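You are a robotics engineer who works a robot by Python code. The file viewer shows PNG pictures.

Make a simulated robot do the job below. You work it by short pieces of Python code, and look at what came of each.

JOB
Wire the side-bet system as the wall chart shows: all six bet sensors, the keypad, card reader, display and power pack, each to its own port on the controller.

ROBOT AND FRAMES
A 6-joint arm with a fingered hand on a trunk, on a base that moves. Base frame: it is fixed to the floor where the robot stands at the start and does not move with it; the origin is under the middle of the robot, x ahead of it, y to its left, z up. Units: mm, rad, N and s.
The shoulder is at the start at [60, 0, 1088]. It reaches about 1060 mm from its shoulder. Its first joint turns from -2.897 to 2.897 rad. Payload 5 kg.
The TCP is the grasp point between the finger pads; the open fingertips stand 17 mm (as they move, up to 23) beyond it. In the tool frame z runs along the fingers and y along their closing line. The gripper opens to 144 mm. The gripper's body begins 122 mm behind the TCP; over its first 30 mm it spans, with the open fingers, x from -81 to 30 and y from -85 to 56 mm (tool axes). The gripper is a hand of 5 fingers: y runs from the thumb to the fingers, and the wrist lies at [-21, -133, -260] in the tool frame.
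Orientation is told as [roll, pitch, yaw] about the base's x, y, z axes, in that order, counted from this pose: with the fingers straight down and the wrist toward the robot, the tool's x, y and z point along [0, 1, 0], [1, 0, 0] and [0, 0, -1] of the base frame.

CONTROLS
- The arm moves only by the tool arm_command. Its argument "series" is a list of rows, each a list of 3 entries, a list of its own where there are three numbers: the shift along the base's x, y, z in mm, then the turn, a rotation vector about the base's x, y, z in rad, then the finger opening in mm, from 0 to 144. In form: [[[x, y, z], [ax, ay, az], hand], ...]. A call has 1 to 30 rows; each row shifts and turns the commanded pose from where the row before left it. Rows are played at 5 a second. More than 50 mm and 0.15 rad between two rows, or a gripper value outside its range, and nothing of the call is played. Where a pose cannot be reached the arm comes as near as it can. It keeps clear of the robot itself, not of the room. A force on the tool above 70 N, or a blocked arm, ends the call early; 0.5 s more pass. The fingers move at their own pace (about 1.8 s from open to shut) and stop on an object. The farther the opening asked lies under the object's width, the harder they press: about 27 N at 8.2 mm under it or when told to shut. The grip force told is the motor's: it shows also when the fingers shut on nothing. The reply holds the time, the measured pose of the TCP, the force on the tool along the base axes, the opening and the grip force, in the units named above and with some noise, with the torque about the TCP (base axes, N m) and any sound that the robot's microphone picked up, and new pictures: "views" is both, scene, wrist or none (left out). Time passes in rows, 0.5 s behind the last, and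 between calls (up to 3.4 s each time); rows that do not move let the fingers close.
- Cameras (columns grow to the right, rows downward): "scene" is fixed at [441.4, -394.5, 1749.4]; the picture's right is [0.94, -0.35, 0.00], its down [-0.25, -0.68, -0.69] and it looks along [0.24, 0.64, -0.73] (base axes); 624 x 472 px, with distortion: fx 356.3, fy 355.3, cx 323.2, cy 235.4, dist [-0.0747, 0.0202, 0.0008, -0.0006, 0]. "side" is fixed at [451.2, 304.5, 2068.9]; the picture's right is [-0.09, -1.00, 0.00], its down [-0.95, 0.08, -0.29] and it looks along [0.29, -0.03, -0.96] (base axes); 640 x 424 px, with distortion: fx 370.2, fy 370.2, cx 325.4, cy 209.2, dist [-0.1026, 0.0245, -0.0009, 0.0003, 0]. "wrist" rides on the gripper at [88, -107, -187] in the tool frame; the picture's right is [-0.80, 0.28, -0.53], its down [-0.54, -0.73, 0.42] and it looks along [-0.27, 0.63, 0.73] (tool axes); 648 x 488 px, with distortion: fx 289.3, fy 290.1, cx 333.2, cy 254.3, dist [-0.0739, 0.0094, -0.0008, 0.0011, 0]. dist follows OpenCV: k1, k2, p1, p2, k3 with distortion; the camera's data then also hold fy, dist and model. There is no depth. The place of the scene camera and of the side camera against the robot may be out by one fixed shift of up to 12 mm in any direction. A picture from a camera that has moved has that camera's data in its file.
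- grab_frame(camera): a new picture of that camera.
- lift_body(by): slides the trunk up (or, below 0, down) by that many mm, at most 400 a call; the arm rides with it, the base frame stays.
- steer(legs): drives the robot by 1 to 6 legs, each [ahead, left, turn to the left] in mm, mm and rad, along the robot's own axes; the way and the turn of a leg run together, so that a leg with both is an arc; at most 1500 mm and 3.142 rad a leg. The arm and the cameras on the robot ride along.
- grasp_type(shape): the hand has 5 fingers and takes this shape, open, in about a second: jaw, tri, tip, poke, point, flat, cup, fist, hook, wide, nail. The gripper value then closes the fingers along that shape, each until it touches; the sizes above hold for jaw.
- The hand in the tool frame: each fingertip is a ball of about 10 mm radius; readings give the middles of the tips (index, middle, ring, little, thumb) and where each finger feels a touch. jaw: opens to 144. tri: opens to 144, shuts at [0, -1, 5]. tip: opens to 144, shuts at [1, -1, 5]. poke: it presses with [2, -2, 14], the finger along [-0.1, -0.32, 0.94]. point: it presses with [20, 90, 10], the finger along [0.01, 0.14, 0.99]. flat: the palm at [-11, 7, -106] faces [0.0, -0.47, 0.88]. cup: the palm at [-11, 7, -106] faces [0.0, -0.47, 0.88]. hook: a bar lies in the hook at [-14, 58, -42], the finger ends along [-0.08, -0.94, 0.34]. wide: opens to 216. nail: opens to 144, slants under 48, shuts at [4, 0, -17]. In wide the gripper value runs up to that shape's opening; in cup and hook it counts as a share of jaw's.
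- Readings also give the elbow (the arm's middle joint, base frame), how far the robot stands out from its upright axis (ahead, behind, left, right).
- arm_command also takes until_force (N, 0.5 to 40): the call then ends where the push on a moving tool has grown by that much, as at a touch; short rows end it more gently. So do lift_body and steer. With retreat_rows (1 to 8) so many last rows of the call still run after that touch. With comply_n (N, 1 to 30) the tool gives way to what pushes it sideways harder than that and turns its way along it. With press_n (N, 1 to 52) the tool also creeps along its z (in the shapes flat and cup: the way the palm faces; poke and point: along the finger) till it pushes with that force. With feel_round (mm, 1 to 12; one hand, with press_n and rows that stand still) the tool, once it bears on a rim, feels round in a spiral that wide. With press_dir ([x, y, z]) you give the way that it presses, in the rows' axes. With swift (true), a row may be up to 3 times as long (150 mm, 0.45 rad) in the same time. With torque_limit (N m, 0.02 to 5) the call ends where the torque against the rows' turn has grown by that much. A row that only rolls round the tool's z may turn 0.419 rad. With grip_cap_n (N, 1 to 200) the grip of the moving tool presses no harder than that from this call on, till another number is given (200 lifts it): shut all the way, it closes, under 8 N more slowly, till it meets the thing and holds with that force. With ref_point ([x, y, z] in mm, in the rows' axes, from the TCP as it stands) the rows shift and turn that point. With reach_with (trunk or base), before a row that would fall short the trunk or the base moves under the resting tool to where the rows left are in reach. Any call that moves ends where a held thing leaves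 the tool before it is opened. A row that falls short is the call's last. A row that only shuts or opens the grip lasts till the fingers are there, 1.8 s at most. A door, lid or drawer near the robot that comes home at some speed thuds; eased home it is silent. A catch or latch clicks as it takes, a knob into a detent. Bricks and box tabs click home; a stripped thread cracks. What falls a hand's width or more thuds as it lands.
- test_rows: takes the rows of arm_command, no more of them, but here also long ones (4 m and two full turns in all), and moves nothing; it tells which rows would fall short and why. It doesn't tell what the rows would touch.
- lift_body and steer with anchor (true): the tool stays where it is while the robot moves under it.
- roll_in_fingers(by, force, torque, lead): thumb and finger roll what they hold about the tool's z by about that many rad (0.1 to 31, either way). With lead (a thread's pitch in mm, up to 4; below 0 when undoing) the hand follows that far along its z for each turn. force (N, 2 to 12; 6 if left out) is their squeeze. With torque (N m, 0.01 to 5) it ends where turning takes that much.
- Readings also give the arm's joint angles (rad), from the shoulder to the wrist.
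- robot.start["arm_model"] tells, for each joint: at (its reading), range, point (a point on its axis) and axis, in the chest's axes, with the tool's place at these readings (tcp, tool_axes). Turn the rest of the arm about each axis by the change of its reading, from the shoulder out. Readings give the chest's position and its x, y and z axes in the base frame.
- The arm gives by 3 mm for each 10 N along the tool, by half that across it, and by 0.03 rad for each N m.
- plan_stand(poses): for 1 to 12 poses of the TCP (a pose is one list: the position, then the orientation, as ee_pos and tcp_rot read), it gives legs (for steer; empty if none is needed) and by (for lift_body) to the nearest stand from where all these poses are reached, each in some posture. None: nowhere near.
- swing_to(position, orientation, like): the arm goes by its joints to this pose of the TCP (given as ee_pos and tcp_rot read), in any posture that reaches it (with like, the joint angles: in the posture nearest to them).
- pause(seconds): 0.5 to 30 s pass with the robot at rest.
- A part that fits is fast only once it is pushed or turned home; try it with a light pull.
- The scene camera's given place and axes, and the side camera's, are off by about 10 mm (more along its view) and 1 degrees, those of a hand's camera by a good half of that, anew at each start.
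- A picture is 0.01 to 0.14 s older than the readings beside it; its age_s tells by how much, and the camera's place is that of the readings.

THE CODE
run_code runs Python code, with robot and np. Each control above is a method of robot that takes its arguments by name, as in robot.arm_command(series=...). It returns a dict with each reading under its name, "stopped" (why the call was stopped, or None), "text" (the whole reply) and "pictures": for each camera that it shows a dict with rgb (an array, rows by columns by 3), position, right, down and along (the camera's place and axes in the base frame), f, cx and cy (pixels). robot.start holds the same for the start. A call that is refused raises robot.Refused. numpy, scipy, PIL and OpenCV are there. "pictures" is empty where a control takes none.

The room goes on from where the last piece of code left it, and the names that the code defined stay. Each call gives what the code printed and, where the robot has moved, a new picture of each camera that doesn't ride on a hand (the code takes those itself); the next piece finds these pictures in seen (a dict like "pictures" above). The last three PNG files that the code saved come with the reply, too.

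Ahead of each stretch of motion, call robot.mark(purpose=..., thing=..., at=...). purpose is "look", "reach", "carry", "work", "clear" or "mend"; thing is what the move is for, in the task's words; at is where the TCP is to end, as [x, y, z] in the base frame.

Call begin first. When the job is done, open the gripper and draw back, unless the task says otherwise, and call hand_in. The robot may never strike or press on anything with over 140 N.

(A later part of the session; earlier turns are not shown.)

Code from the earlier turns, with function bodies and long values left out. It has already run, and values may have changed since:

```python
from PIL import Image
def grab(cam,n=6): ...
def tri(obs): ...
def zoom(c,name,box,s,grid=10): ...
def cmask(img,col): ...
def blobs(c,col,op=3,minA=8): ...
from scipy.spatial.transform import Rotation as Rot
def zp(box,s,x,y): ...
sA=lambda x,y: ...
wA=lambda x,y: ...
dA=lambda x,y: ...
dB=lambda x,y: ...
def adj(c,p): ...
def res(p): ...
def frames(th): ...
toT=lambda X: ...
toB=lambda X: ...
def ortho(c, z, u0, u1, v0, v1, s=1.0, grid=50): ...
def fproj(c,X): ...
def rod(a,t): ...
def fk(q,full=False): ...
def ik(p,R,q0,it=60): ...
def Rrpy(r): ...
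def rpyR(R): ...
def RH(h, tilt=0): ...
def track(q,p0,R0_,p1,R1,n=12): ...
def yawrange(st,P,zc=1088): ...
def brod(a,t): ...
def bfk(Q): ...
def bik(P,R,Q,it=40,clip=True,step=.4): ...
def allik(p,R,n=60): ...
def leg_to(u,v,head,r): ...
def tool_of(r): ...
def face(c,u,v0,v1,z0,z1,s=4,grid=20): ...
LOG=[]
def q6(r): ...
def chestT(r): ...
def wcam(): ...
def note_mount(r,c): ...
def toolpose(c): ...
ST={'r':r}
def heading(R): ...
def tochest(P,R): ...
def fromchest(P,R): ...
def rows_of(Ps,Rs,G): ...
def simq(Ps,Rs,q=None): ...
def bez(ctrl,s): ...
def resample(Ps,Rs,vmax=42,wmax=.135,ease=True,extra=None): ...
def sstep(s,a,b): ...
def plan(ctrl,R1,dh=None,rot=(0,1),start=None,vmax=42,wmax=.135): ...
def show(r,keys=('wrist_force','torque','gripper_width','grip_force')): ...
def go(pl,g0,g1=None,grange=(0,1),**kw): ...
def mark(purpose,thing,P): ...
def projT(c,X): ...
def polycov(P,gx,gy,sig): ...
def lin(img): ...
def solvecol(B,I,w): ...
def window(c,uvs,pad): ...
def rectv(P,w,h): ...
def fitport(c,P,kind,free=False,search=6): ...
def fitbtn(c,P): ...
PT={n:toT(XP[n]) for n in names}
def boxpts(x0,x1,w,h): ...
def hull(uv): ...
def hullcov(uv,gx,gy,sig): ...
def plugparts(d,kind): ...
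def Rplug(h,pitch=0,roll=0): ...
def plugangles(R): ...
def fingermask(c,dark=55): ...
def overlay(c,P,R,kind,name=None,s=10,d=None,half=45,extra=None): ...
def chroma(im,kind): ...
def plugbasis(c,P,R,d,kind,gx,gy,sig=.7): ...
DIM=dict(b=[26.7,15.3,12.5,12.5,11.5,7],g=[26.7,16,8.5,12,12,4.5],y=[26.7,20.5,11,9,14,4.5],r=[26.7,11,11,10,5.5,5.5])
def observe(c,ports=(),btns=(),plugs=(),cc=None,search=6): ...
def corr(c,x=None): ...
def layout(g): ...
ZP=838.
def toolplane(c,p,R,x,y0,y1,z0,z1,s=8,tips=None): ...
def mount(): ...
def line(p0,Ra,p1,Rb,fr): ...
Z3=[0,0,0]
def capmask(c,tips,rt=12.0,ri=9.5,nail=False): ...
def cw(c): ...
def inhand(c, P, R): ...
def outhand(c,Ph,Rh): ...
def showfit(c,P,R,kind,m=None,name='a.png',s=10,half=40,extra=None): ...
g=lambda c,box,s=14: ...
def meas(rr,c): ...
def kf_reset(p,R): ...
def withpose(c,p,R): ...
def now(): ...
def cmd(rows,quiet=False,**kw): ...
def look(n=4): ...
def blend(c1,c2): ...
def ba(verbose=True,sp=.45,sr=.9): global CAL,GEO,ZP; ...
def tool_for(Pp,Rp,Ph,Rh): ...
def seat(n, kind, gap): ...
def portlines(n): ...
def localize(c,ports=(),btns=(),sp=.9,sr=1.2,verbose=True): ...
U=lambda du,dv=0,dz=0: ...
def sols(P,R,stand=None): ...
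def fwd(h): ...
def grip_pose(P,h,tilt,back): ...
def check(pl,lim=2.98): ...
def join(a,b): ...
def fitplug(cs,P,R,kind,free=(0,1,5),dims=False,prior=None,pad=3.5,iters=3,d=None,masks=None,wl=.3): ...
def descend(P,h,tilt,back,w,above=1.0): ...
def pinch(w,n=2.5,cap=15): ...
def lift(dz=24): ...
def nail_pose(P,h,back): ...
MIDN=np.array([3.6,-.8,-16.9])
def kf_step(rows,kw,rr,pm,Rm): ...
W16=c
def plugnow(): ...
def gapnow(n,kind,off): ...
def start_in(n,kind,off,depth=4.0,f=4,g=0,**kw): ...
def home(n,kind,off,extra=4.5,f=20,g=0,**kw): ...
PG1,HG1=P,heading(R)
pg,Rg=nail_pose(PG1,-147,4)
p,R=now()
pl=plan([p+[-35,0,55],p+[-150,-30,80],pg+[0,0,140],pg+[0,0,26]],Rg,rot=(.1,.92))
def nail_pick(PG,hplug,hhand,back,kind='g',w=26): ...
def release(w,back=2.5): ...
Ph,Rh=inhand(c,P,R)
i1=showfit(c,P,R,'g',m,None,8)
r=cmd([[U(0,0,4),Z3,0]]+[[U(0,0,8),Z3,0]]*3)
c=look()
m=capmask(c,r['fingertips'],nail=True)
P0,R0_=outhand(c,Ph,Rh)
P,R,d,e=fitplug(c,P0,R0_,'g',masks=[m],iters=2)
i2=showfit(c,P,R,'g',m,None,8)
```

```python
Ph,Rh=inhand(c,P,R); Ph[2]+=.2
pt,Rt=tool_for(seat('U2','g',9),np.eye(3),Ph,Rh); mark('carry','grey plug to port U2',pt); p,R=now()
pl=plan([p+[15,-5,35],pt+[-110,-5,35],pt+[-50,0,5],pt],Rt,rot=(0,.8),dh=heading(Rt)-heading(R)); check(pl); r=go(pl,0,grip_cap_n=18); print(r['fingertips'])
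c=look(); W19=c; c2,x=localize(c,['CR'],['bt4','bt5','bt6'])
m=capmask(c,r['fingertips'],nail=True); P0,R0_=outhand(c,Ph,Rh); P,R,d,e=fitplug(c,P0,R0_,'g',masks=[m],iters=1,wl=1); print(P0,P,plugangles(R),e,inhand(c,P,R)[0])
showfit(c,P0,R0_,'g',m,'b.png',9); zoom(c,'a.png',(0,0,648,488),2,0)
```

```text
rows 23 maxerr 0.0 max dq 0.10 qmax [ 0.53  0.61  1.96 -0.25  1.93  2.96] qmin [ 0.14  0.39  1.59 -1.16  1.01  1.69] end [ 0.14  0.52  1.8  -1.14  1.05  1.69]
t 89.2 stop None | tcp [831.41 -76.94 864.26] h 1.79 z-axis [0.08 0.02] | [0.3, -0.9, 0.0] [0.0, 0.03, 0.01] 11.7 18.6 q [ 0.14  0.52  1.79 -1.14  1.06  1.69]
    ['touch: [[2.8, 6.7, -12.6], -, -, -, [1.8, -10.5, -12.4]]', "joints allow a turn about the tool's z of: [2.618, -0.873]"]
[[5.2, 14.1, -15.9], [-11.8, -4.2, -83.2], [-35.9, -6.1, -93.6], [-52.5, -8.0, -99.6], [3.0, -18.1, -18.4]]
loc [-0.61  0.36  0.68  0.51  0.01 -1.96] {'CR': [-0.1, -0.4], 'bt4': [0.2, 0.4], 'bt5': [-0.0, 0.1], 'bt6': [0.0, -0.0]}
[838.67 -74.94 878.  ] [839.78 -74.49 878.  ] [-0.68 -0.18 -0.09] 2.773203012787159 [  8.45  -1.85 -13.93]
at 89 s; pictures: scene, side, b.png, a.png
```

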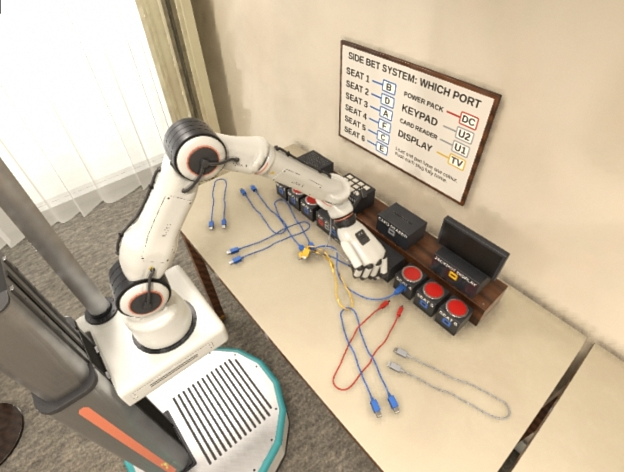

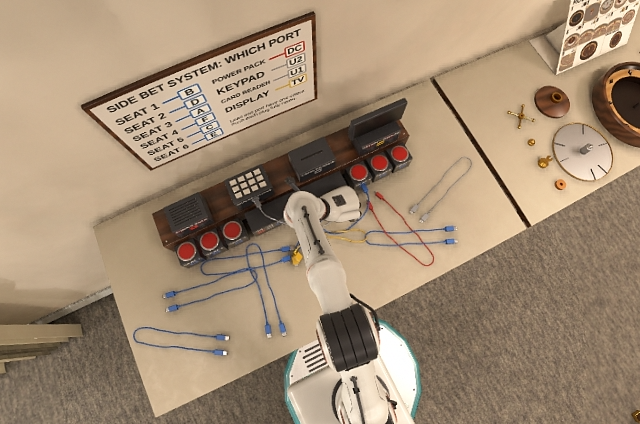

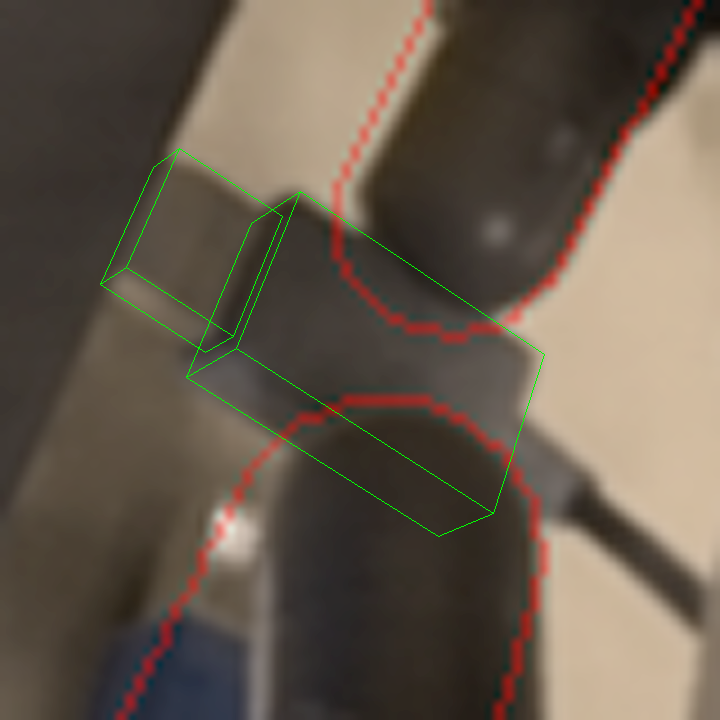

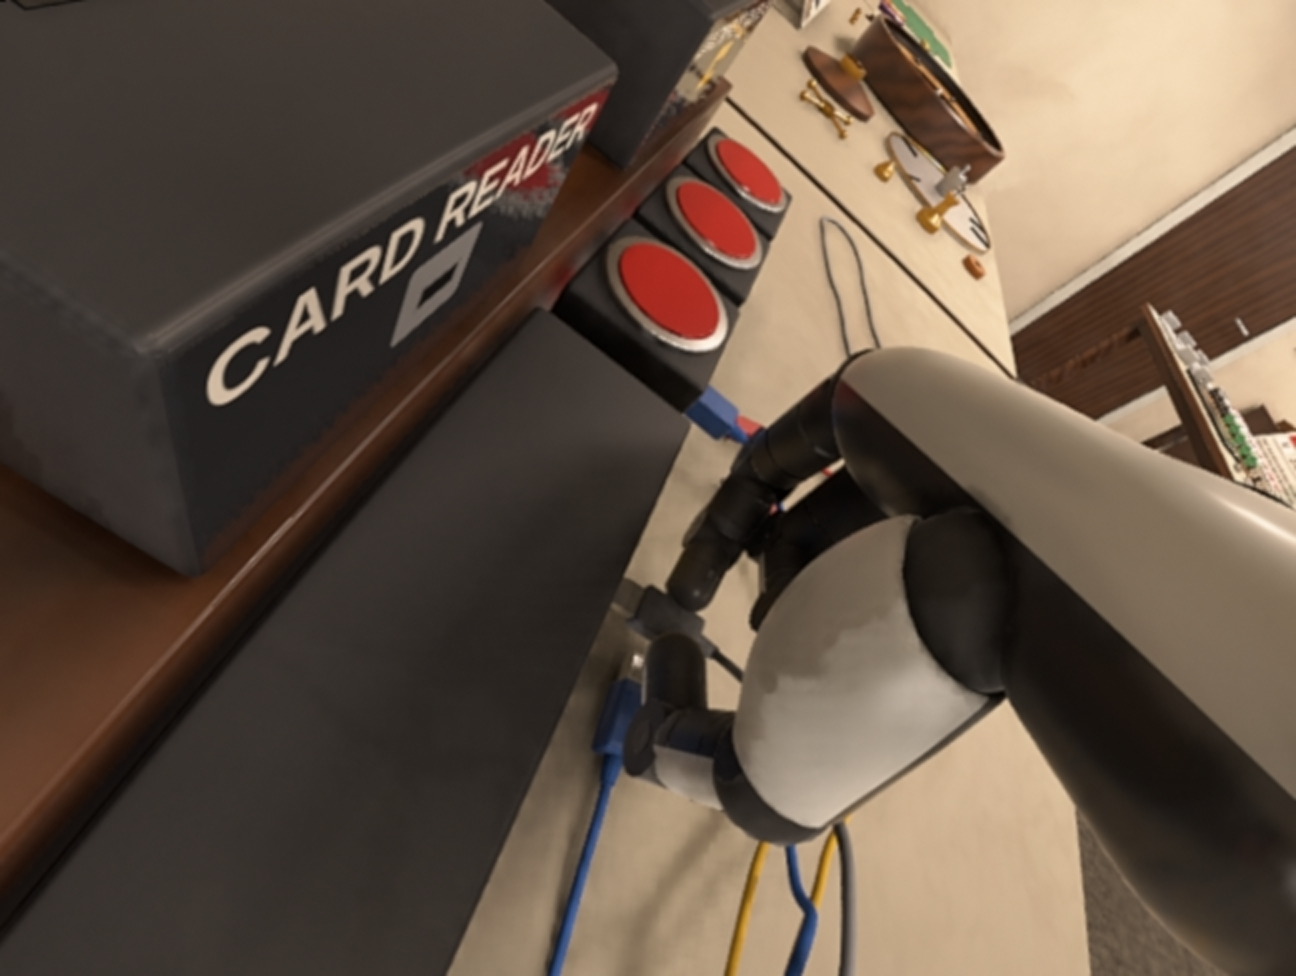

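```python
Ph=np.array([8.2,-1.5,-13.6]); off=-x[:3]
mark('work','grey plug into port U2',now()[0]+[20,0,0])
r=start_in('U2','g',off,depth=4.5,f=4.5)
if not r['stopped']: r=home('U2','g',off,extra=4.5,f=15)
c=look(); m=capmask(c,r['fingertips'],nail=True); P0,R0_=outhand(c,Ph,Rh); showfit(c,P0,R0_,'g',m,'b.png',9)
```

```text
err [ 8.74 -1.08  0.1 ] [-0.06 -0.18 -0.09]
t 91.3 stop None | tcp [844.31 -77.9  864.5 ] h 1.76 z-axis [ 0.04 -0.01] | [-2.0, -0.8, 0.5] [-0.02, -0.03, 0.01] 11.6 18.2 q [ 0.14  0.55  1.75 -1.13  1.08  1.67]
    ['touch: [[3.2, 7.0, -12.4], -, -, -, [0.8, -9.9, -13.2]]', "joints allow a turn about the tool's z of: [2.618, -0.873]"]
   tip depth 3.3
t 93.2 stop None | tcp [855.7  -78.03 864.43] h 1.75 z-axis [ 0.04 -0.  ] | [-10.7, -4.3, 1.4] [0.08, -0.14, -0.02] 11.2 18.0 q [ 0.14  0.57  1.71 -1.13  1.09  1.65]
    ['touch: [[2.7, 6.7, -13.4], -, -, -, [0.8, -10.1, -14.3]]', "joints allow a turn about the tool's z of: [2.618, -0.873]", 'heard: snap']
   tip depth 13.1 [[5.2, 14.1, -15.9], [-11.8, -4.2, -83.2], [-35.9, -6.1, -93.6], [-52.5, -8.0, -99.6], [1.5, -17.5, -18.9]]
at 93 s; pictures: scene, side, b.png
```

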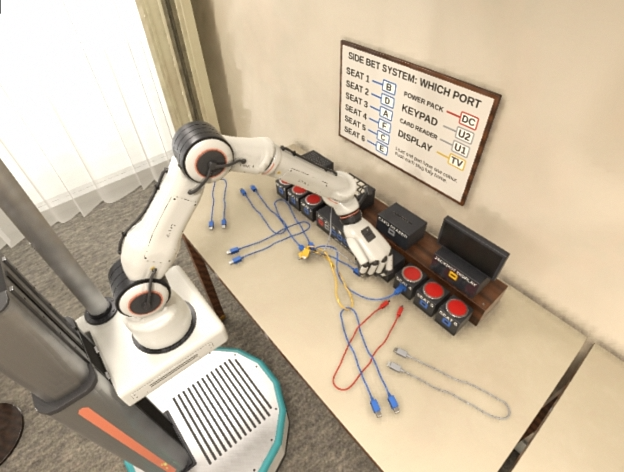

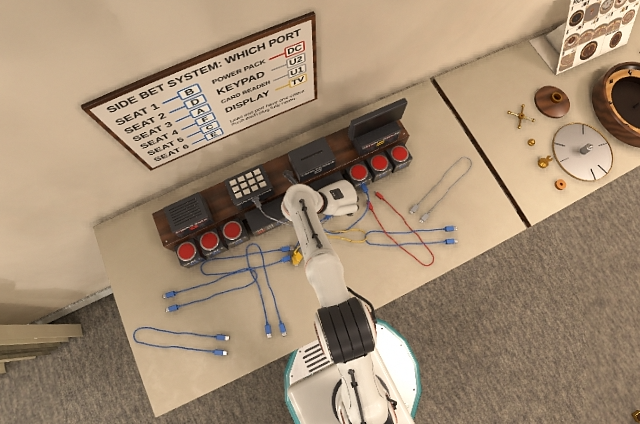

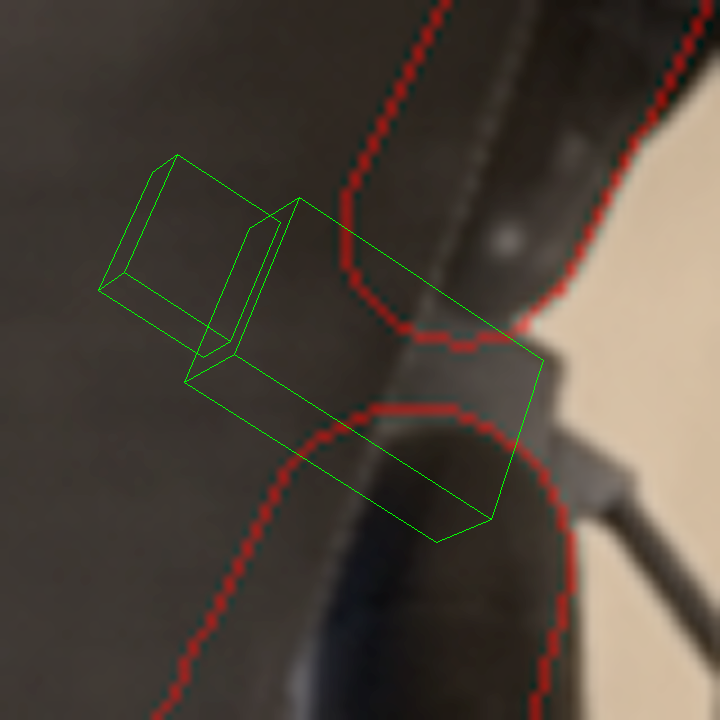

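```python
S=corr(grab('scene',12)); D=corr(grab('side',12))
zoom(S,'a.png',(280,215,370,315),13); zoom(D,'b.png',(265,225,325,280),18)
c=W19; P,R,d,e=fitplug(c,[812,-35,ZP+6],Rplug(-75),'b',masks=[capmask(c,LOG[-3][2]['fingertips'],nail=True)]); print(P,plugangles(R),e)
i1=overlay(c,P,R,'b',None,9,half=35)
c=W16; P,R,d,e=fitplug(c,[812,-35,ZP+6],Rplug(-65),'b'); print(P,plugangles(R),e)
i2=overlay(c,P,R,'b',None,9,half=35); Image.fromarray(np.hstack([i1,i2])).save('c.png')
```

```text
[823.13 -37.15 849.96] [-67.99  -0.     0.  ] 2.659477131080118
[827.35 -44.46 849.96] [-75.58  -0.     0.  ] 0.7504589131811809
at 93 s; pictures: a.png, b.png, c.png
```

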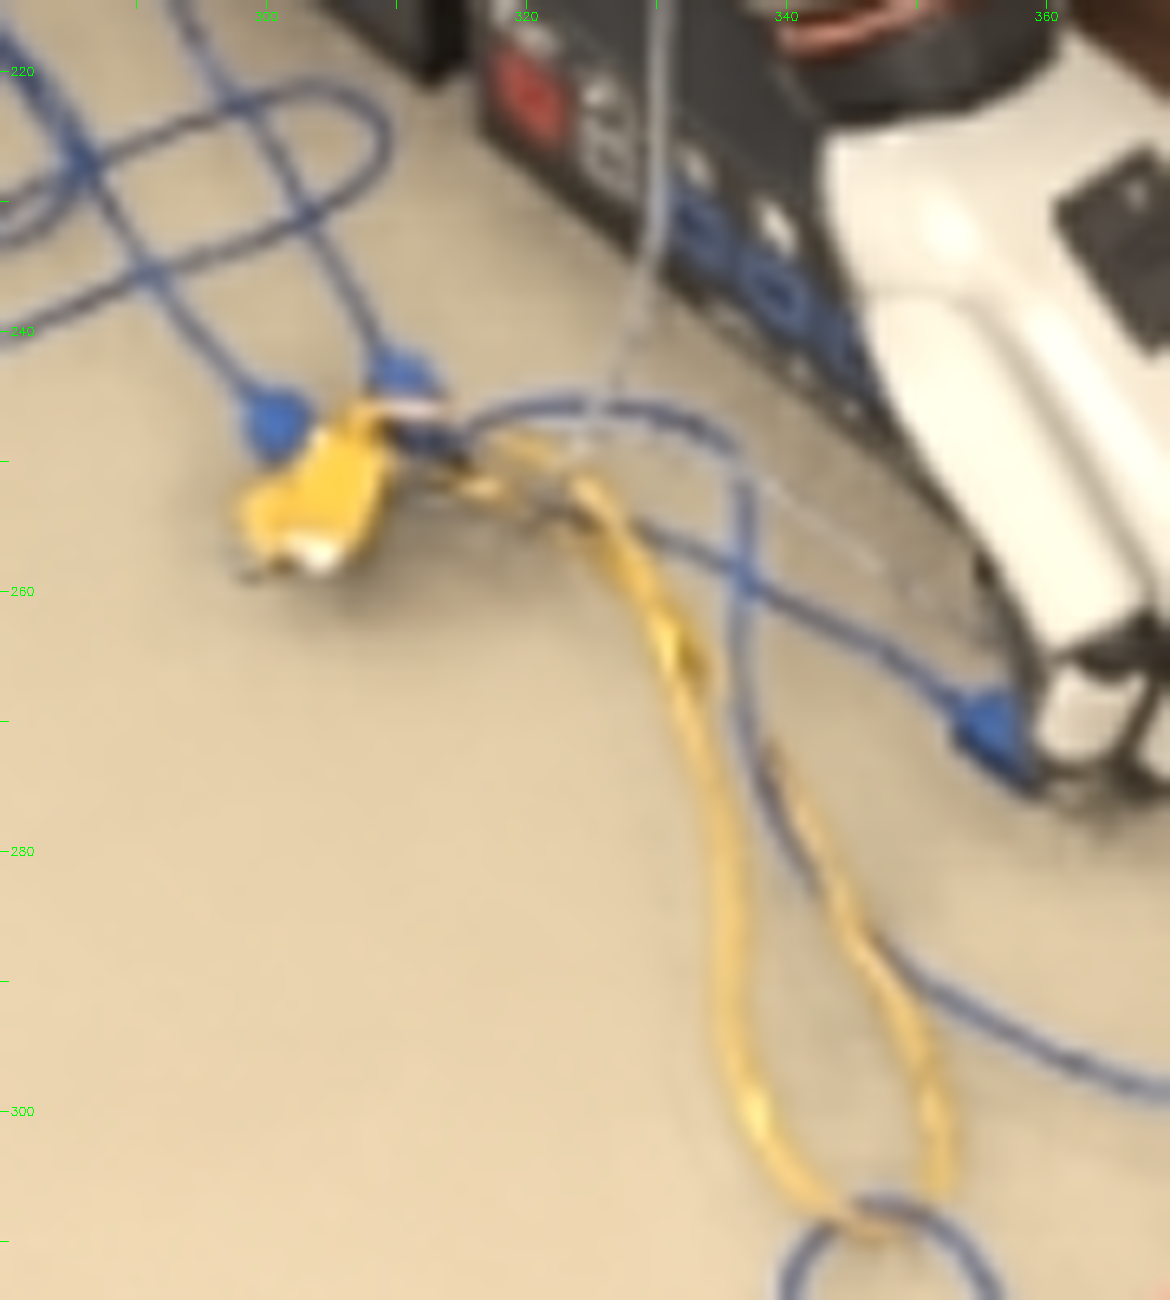

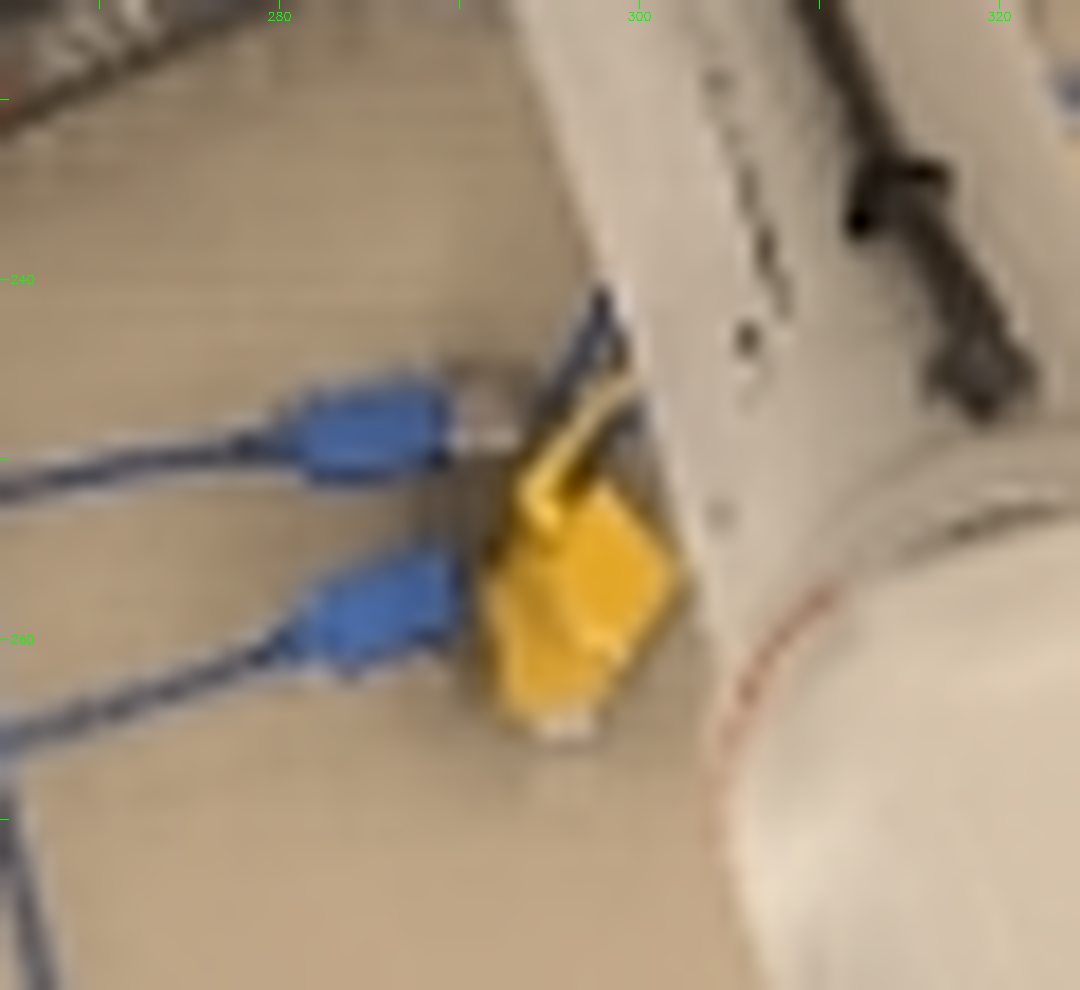

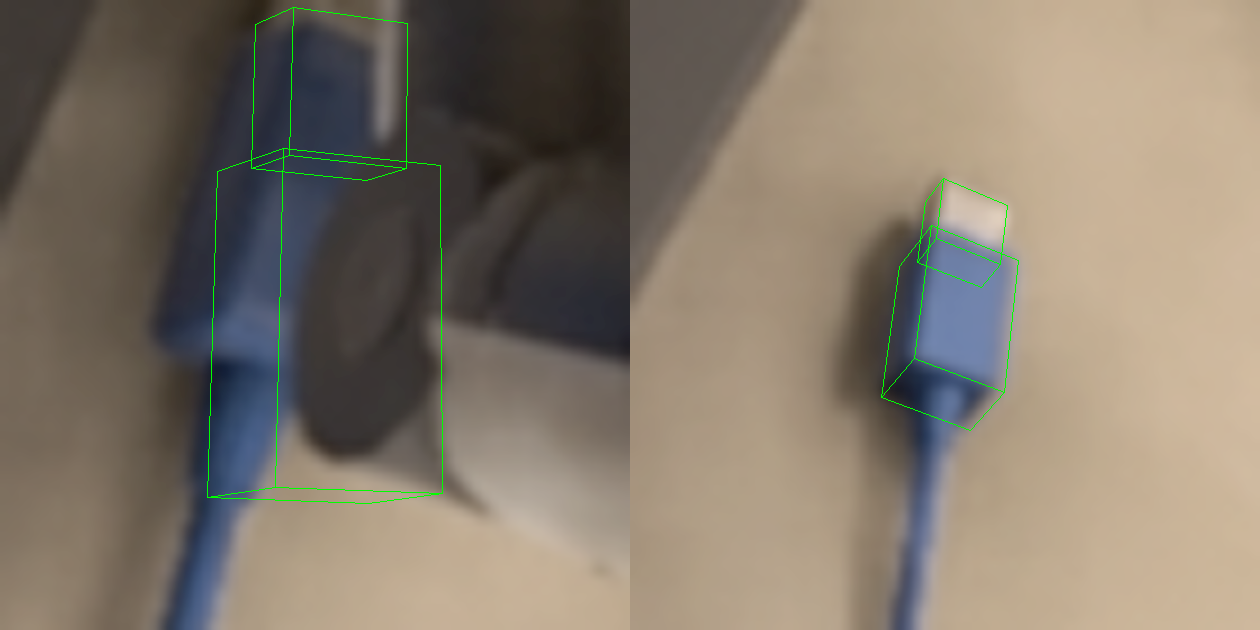

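```python
sa=lambda x,y: zp((280,215),13,x,y); da=lambda x,y: zp((265,225),18,x,y)
for a,b in(((362,412),(535,495)),((335,495),(605,575)),((320,552),(645,640)),((275,520),(540,650)),((250,575),(565,725)),((410,408),(580,425))):
    X,e=tri([(S,sa(*a)),(D,da(*b))]); print(toT(X),e)
def hybrid(ctrl,R1,q1,rot=(0.1,1),start=None,q0=None,n=80):
    p0,Ra=start if start is not None else now(); s=np.linspace(0,1,n); Ps=bez([p0]+list(ctrl),s); f=sstep(s,*rot)
    qa=ik(*tochest(p0,Ra),q6(ST['r']) if q0 is None else q0)[0]; qb=ik(*tochest(Ps[-1],R1),q1)[0]
    pl0=[];q=qa.copy();Rs=[];Qs=[]
    for P,x in zip(Ps,f):
        # wrist: keep the tool as upright as the joint path allows
        w=qa+(qb-qa)*x; q[3:]=w[3:]; pc,_=tochest(P,np.eye(3))
        for k in range(25):
            pp,RR,ps,axs=fk(q,True); e=pc-pp
            if np.linalg.norm(e)<.02: break
            J=np.cross(axs[:3],pp-ps[:3]).T; q[:3]+=np.linalg.solve(J.T@J+4*np.eye(3),J.T@e)
        Rs.append(fromchest(*fk(q))[1]); Qs.append(q.copy())
    Qs=np.array(Qs); Rs=np.array(Rs)
    # remove the small model offsets at both ends
    r0=Rot.from_matrix(Ra@Rs[0].T).as_rotvec(); r1=Rot.from_matrix(R1@Rs[-1].T).as_rotvec()
    Rs=[Rot.from_rotvec(r0*(1-x)+r1*x).as_matrix()@R for x,R in zip(s,Rs)]
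    return resample(Ps,Rs,extra=np.abs(np.diff(Qs,axis=0)).max(1)/.22)
def describe(pl,step=2):
    Qs,E=simq(pl[0],pl[1]); t,M=mount()
    for i in list(range(0,len(Qs)-1,step))+[len(Qs)-1]:
        p,R=pl[0][i],pl[1][i]; print(i,p.round(0),'h %.0f'%heading(R),'lean %.0f'%np.degrees(np.arccos(-R[2,2])),'wrist',(p+R@[-21,-133,-260]).round(0),'cam',(p+R@t).round(0),Qs[i].round(2))
for h in(60,90,120,150,180,-160,-140): print(h,[q.round(2) for q in sols(np.array([745,105,900.]),RH(h,0))])
```

```text
[757.19 118.19 888.27] [array([ 0.3, -0.1]), array([-0. ,  0.3])]
[742.21 112.49 872.24] [array([ 0.1, -0. ]), array([-0. ,  0.1])]
[732.32 109.97 859.06] [array([-0.5,  0.1]), array([ 0. , -0.5])]
[737.02 129.45 852.74] [array([ 0.5, -0.1]), array([-0. ,  0.5])]
[726.59 130.45 837.36] [array([-0.,  0.]), array([ 0., -0.])]
[763.39 105.88 895.56] [array([ 0.4, -0.1]), array([-0. ,  0.4])]
60 [array([-0.07,  0.02,  2.39, -1.24,  0.44,  1.48])]
90 [array([ 0.13,  0.01,  2.41,  0.74,  0.14, -0.91])]
120 [array([ 0.29,  0.11,  2.29,  0.92,  0.6 , -1.87])]
150 [array([ 0.34,  0.27,  2.08,  0.6 ,  1.03, -2.27])]
180 [array([ 0.31,  0.42,  1.85,  0.27,  1.4 , -2.64])]
-160 [array([ 0.26,  0.51,  1.71,  0.04,  1.63, -2.9 ])]
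-140 []
at 93 s; pictures: none, as the robot has not moved
```

```python
p,R=now(); tg=np.array([735,100,950.]); Rg=RH(140,0); q1=sols(tg,Rg)[0]
pl=hybrid([p+[-30,0,80],p+[-60,40,130],tg+[0,-20,50],tg],Rg,q1,rot=(.12,1),start=(p-[3,0,0],R)); check(pl); describe(pl)
print(robot.test_rows(series=rows_of(pl[0],pl[1],[25]*len(pl[0])))['text'])
```

```text
rows 23 maxerr 0.0 max dq 0.20 qmax [0.36 0.57 2.14 0.58 1.09 1.65] qmin [ 0.13  0.08  1.71 -1.13  1.   -2.06] end [ 0.35  0.1   2.14  0.58  1.   -2.06]
0 [853. -78. 864.] h 2 lean 0 wrist [ 827.   54. 1124.] cam [ 937.   32. 1051.] [ 0.14  0.57  1.71 -1.13  1.09  1.65]
2 [835. -72. 909.] h 2 lean 2 wrist [ 799.   60. 1168.] cam [ 911.   39. 1099.] [ 0.13  0.44  1.8  -1.12  1.09  1.64]
4 [816. -53. 944.] h 14 lean 7 wrist [ 784.   43. 1218.] cam [ 890.   52. 1137.] [ 0.17  0.34  1.81 -0.93  1.08  1.23]
6 [805. -38. 958.] h 27 lean 15 wrist [ 780.   22. 1243.] cam [ 872.   63. 1156.] [ 0.21  0.3   1.79 -0.75  1.07  0.84]
8 [795. -24. 967.] h 41 lean 21 wrist [ 775.    5. 1258.] cam [ 850.   73. 1171.] [ 0.24  0.29  1.77 -0.58  1.06  0.47]
10 [786. -10. 973.] h 56 lean 24 wrist [ 768.  -10. 1266.] cam [ 822.   81. 1185.] [ 0.27  0.27  1.77 -0.42  1.05  0.11]
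12 [778.   5. 978.] h 70 lean 25 wrist [ 758.  -20. 1269.] cam [ 789.   87. 1195.] [ 0.3   0.25  1.79 -0.25  1.04 -0.24]
14 [770.  19. 980.] h 84 lean 24 wrist [ 746.  -27. 1269.] cam [ 751.   88. 1202.] [ 0.32  0.23  1.83 -0.09  1.03 -0.59]
16 [762.  35. 981.] h 99 lean 20 wrist [ 729.  -30. 1265.] cam [ 711.   87. 1203.] [ 0.34  0.19  1.88  0.07  1.02 -0.94]
18 [753.  52. 980.] h 113 lean 15 wrist [ 709.  -30. 1258.] cam [ 670.   82. 1196.] [ 0.35  0.15  1.95  0.23  1.02 -1.3 ]
20 [744.  71. 975.] h 127 lean 7 wrist [ 684.  -26. 1245.] cam [ 630.   76. 1178.] [ 0.36  0.1   2.04  0.4   1.01 -1.67]
22 [736.  93. 961.] h 138 lean 0 wrist [ 664.  -18. 1222.] cam [ 600.   73. 1148.] [ 0.36  0.08  2.13  0.56  1.   -2.01]
code56:25: RuntimeWarning: invalid value encountered in arccos
  p,R=pl[0][i],pl[1][i]; print(i,p.round(0),'h %.0f'%heading(R),'lean %.0f'%np.degrees(np.arccos(-R[2,2])),'wrist',(p+R@[-21,-133,-260]).round(0),'cam',(p+R@t).round(0),Qs[i].round(2))
23 [735. 100. 950.] h 140 lean nan wrist [ 666.  -15. 1210.] cam [ 599.   74. 1137.] [ 0.35  0.1   2.14  0.58  1.   -2.06]
every row is in reach
fingertips at the last pose, as now bent (base frame): [[654.0, 373.0, 966.0], [664.0, 351.0, 1033.0], [686.0, 341.0, 1043.0], [702.0, 333.0, 1050.0], [648.0, 342.0, 969.0]]
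at 93 s; pictures: scene, side
```

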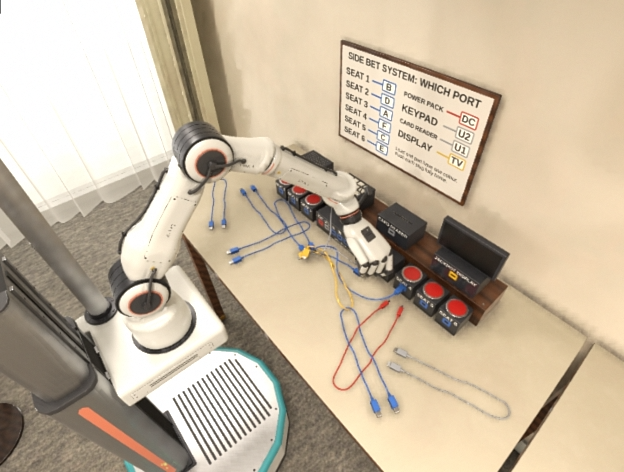

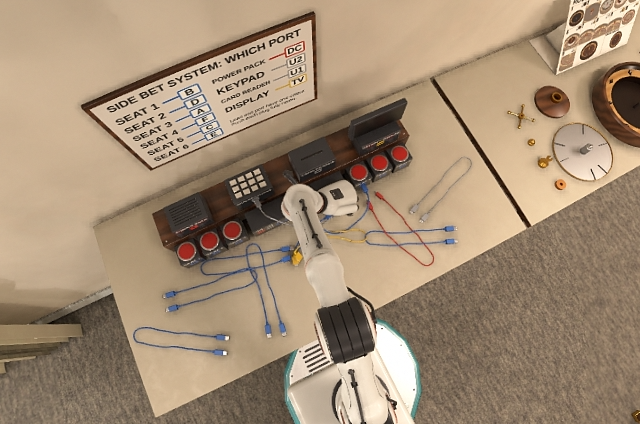

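```python
release(26,3)
p,R=now(); pl=hybrid([p+[-30,0,80],p+[-60,40,130],tg+[0,-20,50],tg],Rg,q1,rot=(.12,1))
mark('reach','upper plug of the yellow display lead',[745,112,875])
k=15; r=go((pl[0][:k+1],pl[1][:k+1],pl[2][:k+1]),26); W20=look(6)
r=go((pl[0][k:],pl[1][k:],pl[2][k:]),26)
r=robot.grasp_type(shape='tip'); ST['r']=r; W21=look(6)
for c,nm in((W20,'a.png'),(W21,'b.png')):
    m=projT(c,[770,70,870]).astype(int); zoom(c,nm,(max(m[0]-110,0),max(m[1]-85,0),m[0]+110,m[1]+85),6)
zoom(W21,'c.png',(0,0,648,488),2,0)
```

```text
t 94.2 stop None | tcp [852.98 -78.27 864.74] h 1.75 z-axis [-0.01 -0.04] | [-1.2, -0.5, 0.0] [0.01, 0.01, -0.01] 23.2 0.0 q [ 0.14  0.57  1.71 -1.13  1.09  1.65]
    ['mean force: [-1.26, -0.78, 0.15]', "joints allow a turn about the tool's z of: [2.618, -0.873]"]
t 97.7 stop None | tcp [764.9   27.04 981.46] h 91.76 z-axis [-21.27   5.54] | [0.3, -0.1, -0.9] [-0.01, 0.01, 0.01] 26.3 0.0 q [ 0.33  0.21  1.85 -0.02  1.04 -0.77]
    ["joints allow a turn about the tool's z of: [2.443, -1.571]"]
t 99.6 stop None | tcp [735.39 100.13 949.73] h 139.98 z-axis [-0.01 -0.19] | [0.1, -1.1, 0.2] [0.03, -0.02, 0.02] 26.3 0.1 q [ 0.35  0.1   2.15  0.58  0.99 -2.05]
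    ["joints allow a turn about the tool's z of: [0.698, -1.047]"]
at 101 s; pictures: scene, side, a.png, b.png, c.png
```

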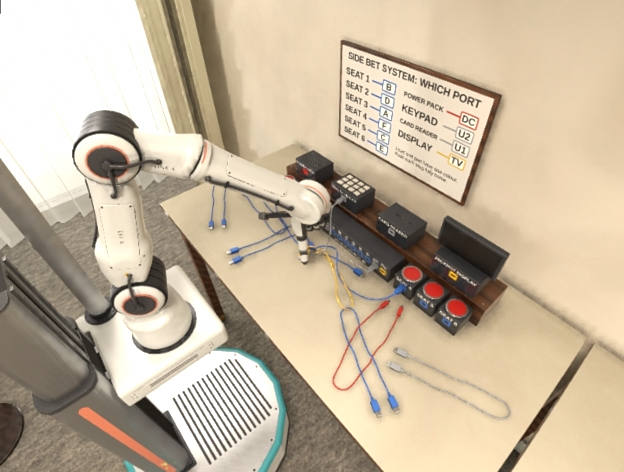

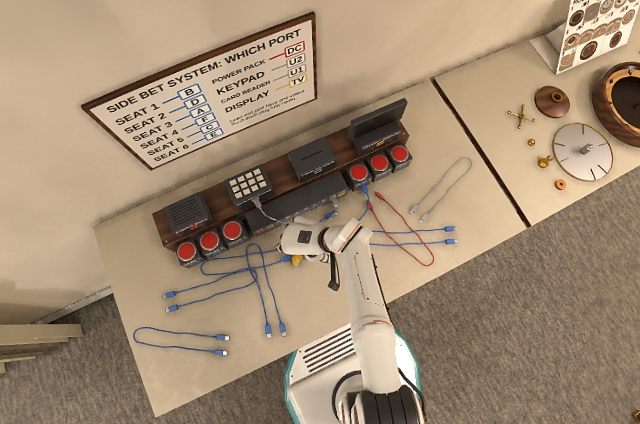

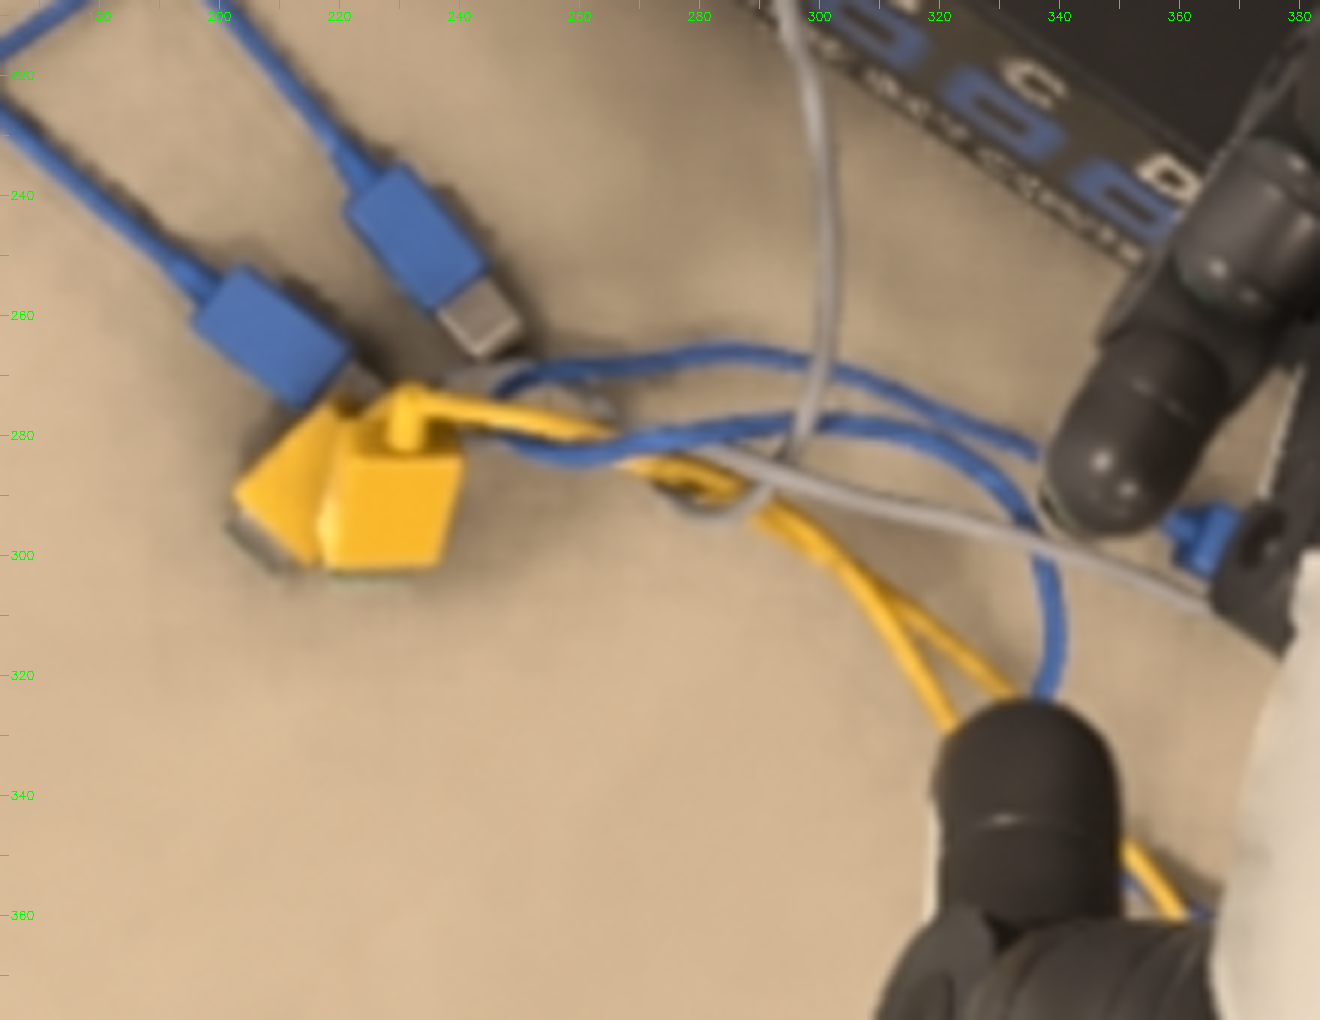

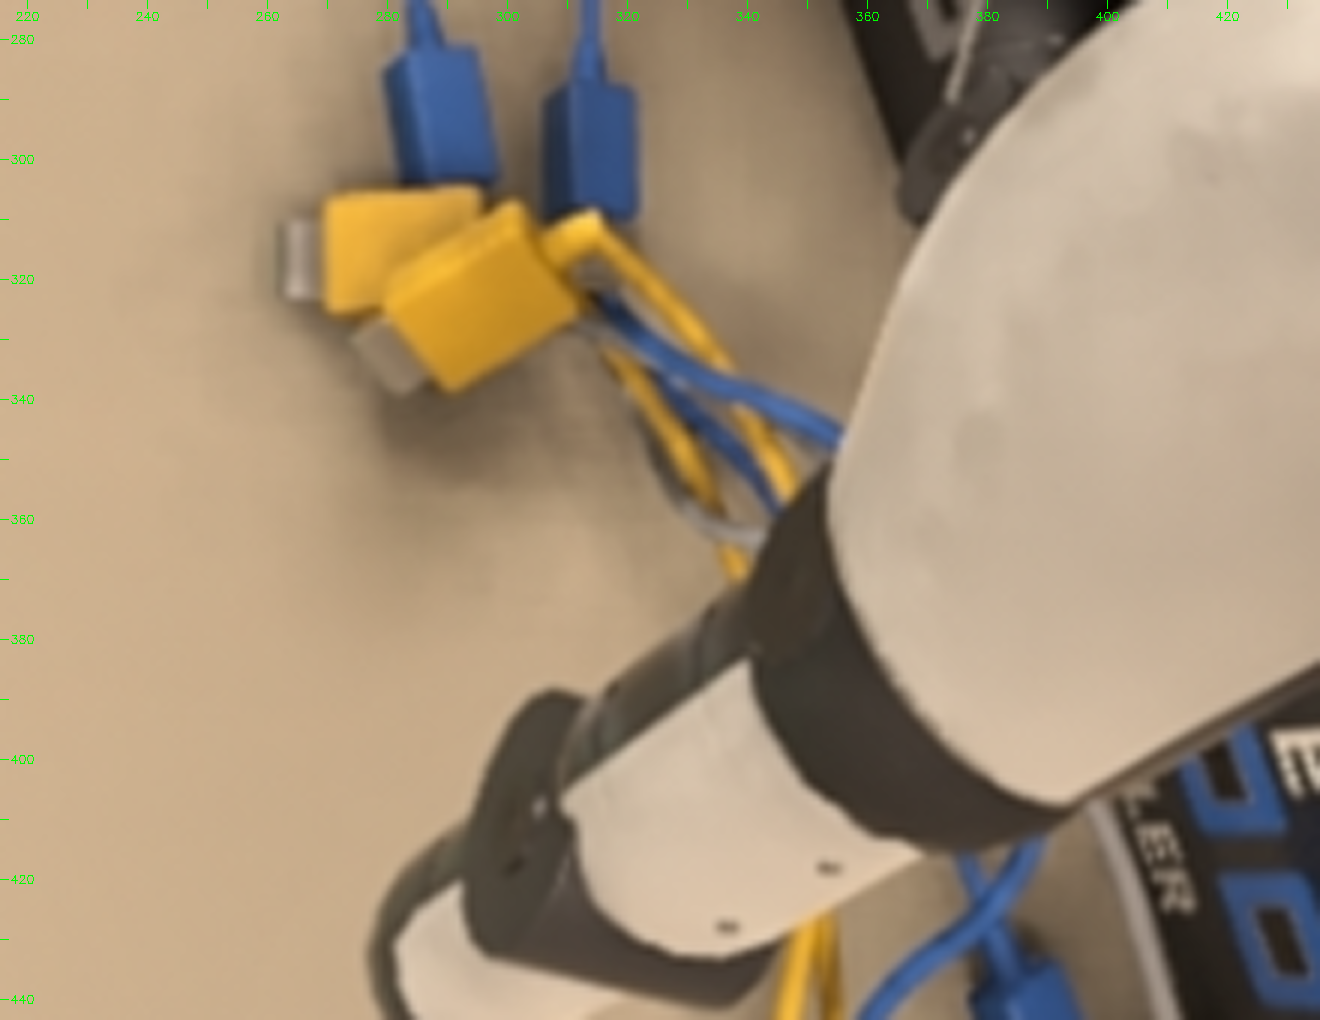

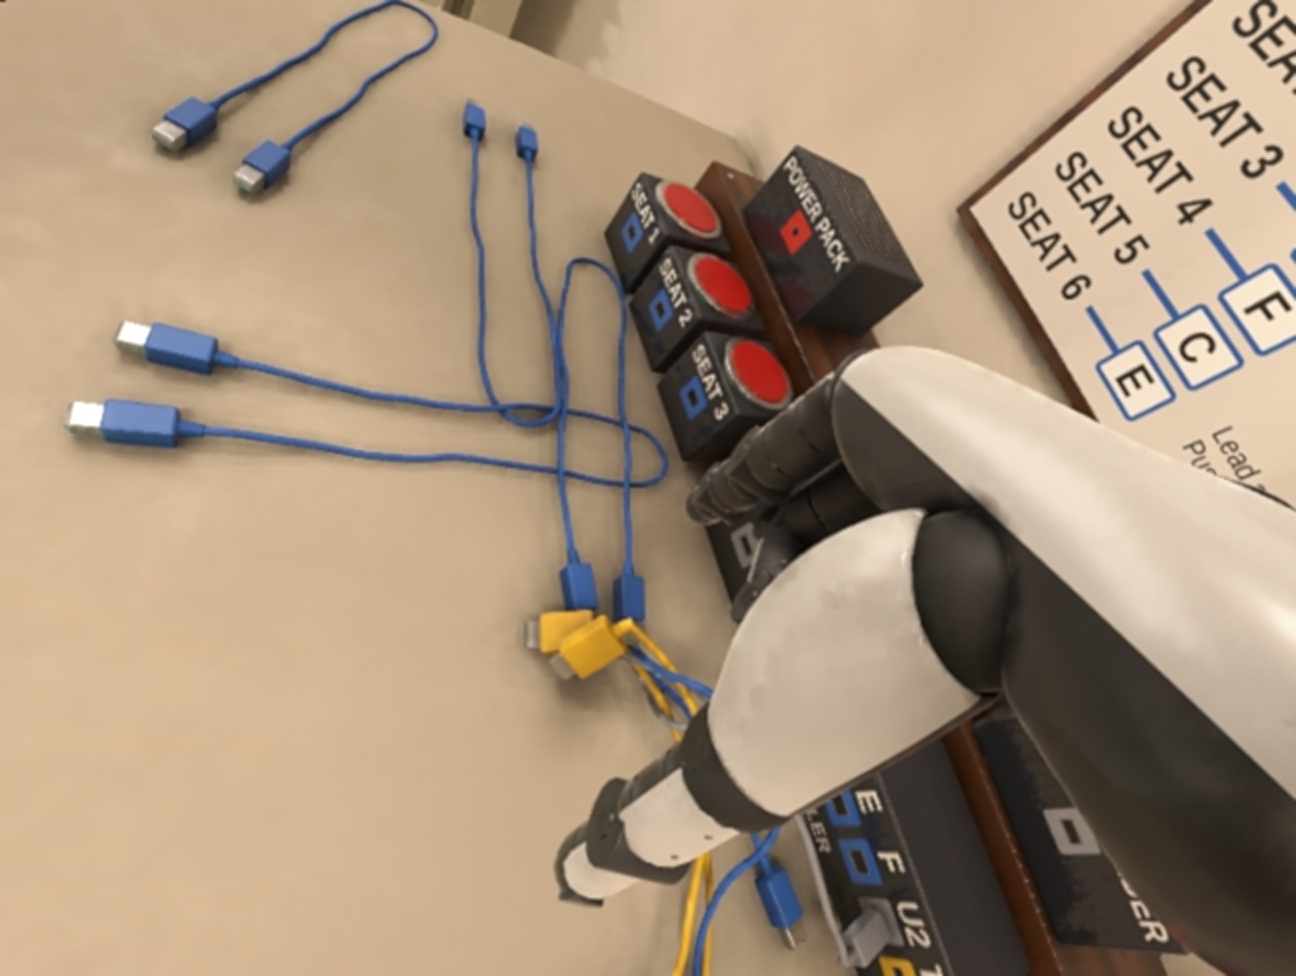

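```python
a_=lambda x,y: zp((164,208),6,x,y); b_=lambda x,y: zp((216,274),6,x,y)
cs=[]
for a,b in(((338,455),(520,228)),((463,458),(582,308)),((438,563),(455,392)),((335,568),(395,318)),((318,535),(385,296))):
    X,e=tri([(W20,a_(*a)),(W21,b_(*b))]); cs.append(toT(X)); print(cs[-1],e)
cs=np.array(cs); xx=(cs[2]+cs[3]-cs[0]-cs[1])/2; yy=(cs[1]+cs[2]-cs[0]-cs[3])/2; print(np.linalg.norm(xx),np.linalg.norm(yy))
xx/=np.linalg.norm(xx); zz=np.cross(xx,yy); zz/=np.linalg.norm(zz); RY=np.stack([xx,np.cross(zz,xx),zz],1); PY=cs[:4].mean(0)-5*zz; print(PY,plugangles(RY))
DIM['y']=[26.3,20.3,10.5,9,14,4.5]
ims=[overlay(c,PY,RY,'y',None,9,half=35) for c in (W20,W21)]
# lower plug
P2,R2=np.array([740,131,ZP+5.3]),Rplug(168)
ims2=[overlay(c,P2,R2,'y',None,9,half=35) for c in (W20,W21)]
Image.fromarray(np.vstack([np.hstack(ims),np.hstack(ims2)])).save('a.png')
```

```text
[747.13 122.85 887.25] [array([1.2, 0.6]), array([-0.4, -1.3])]
[758.23 106.72 881.4 ] [array([-0.2, -0.1]), array([0.1, 0.2])]
[740.78 100.33 862.27] [array([0.1, 0. ]), array([-0. , -0.1])]
[730.46 114.62 867.96] [array([0.5, 0.2]), array([-0.2, -0.5])]
[733.86 120.6  859.14] [array([1. , 0.5]), array([-0.4, -1.2])]
26.710489059997336 19.47426594557478
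[746.56 114.06 871.46] [-156.8   -45.99  -20.42]
at 101 s; pictures: a.png
```

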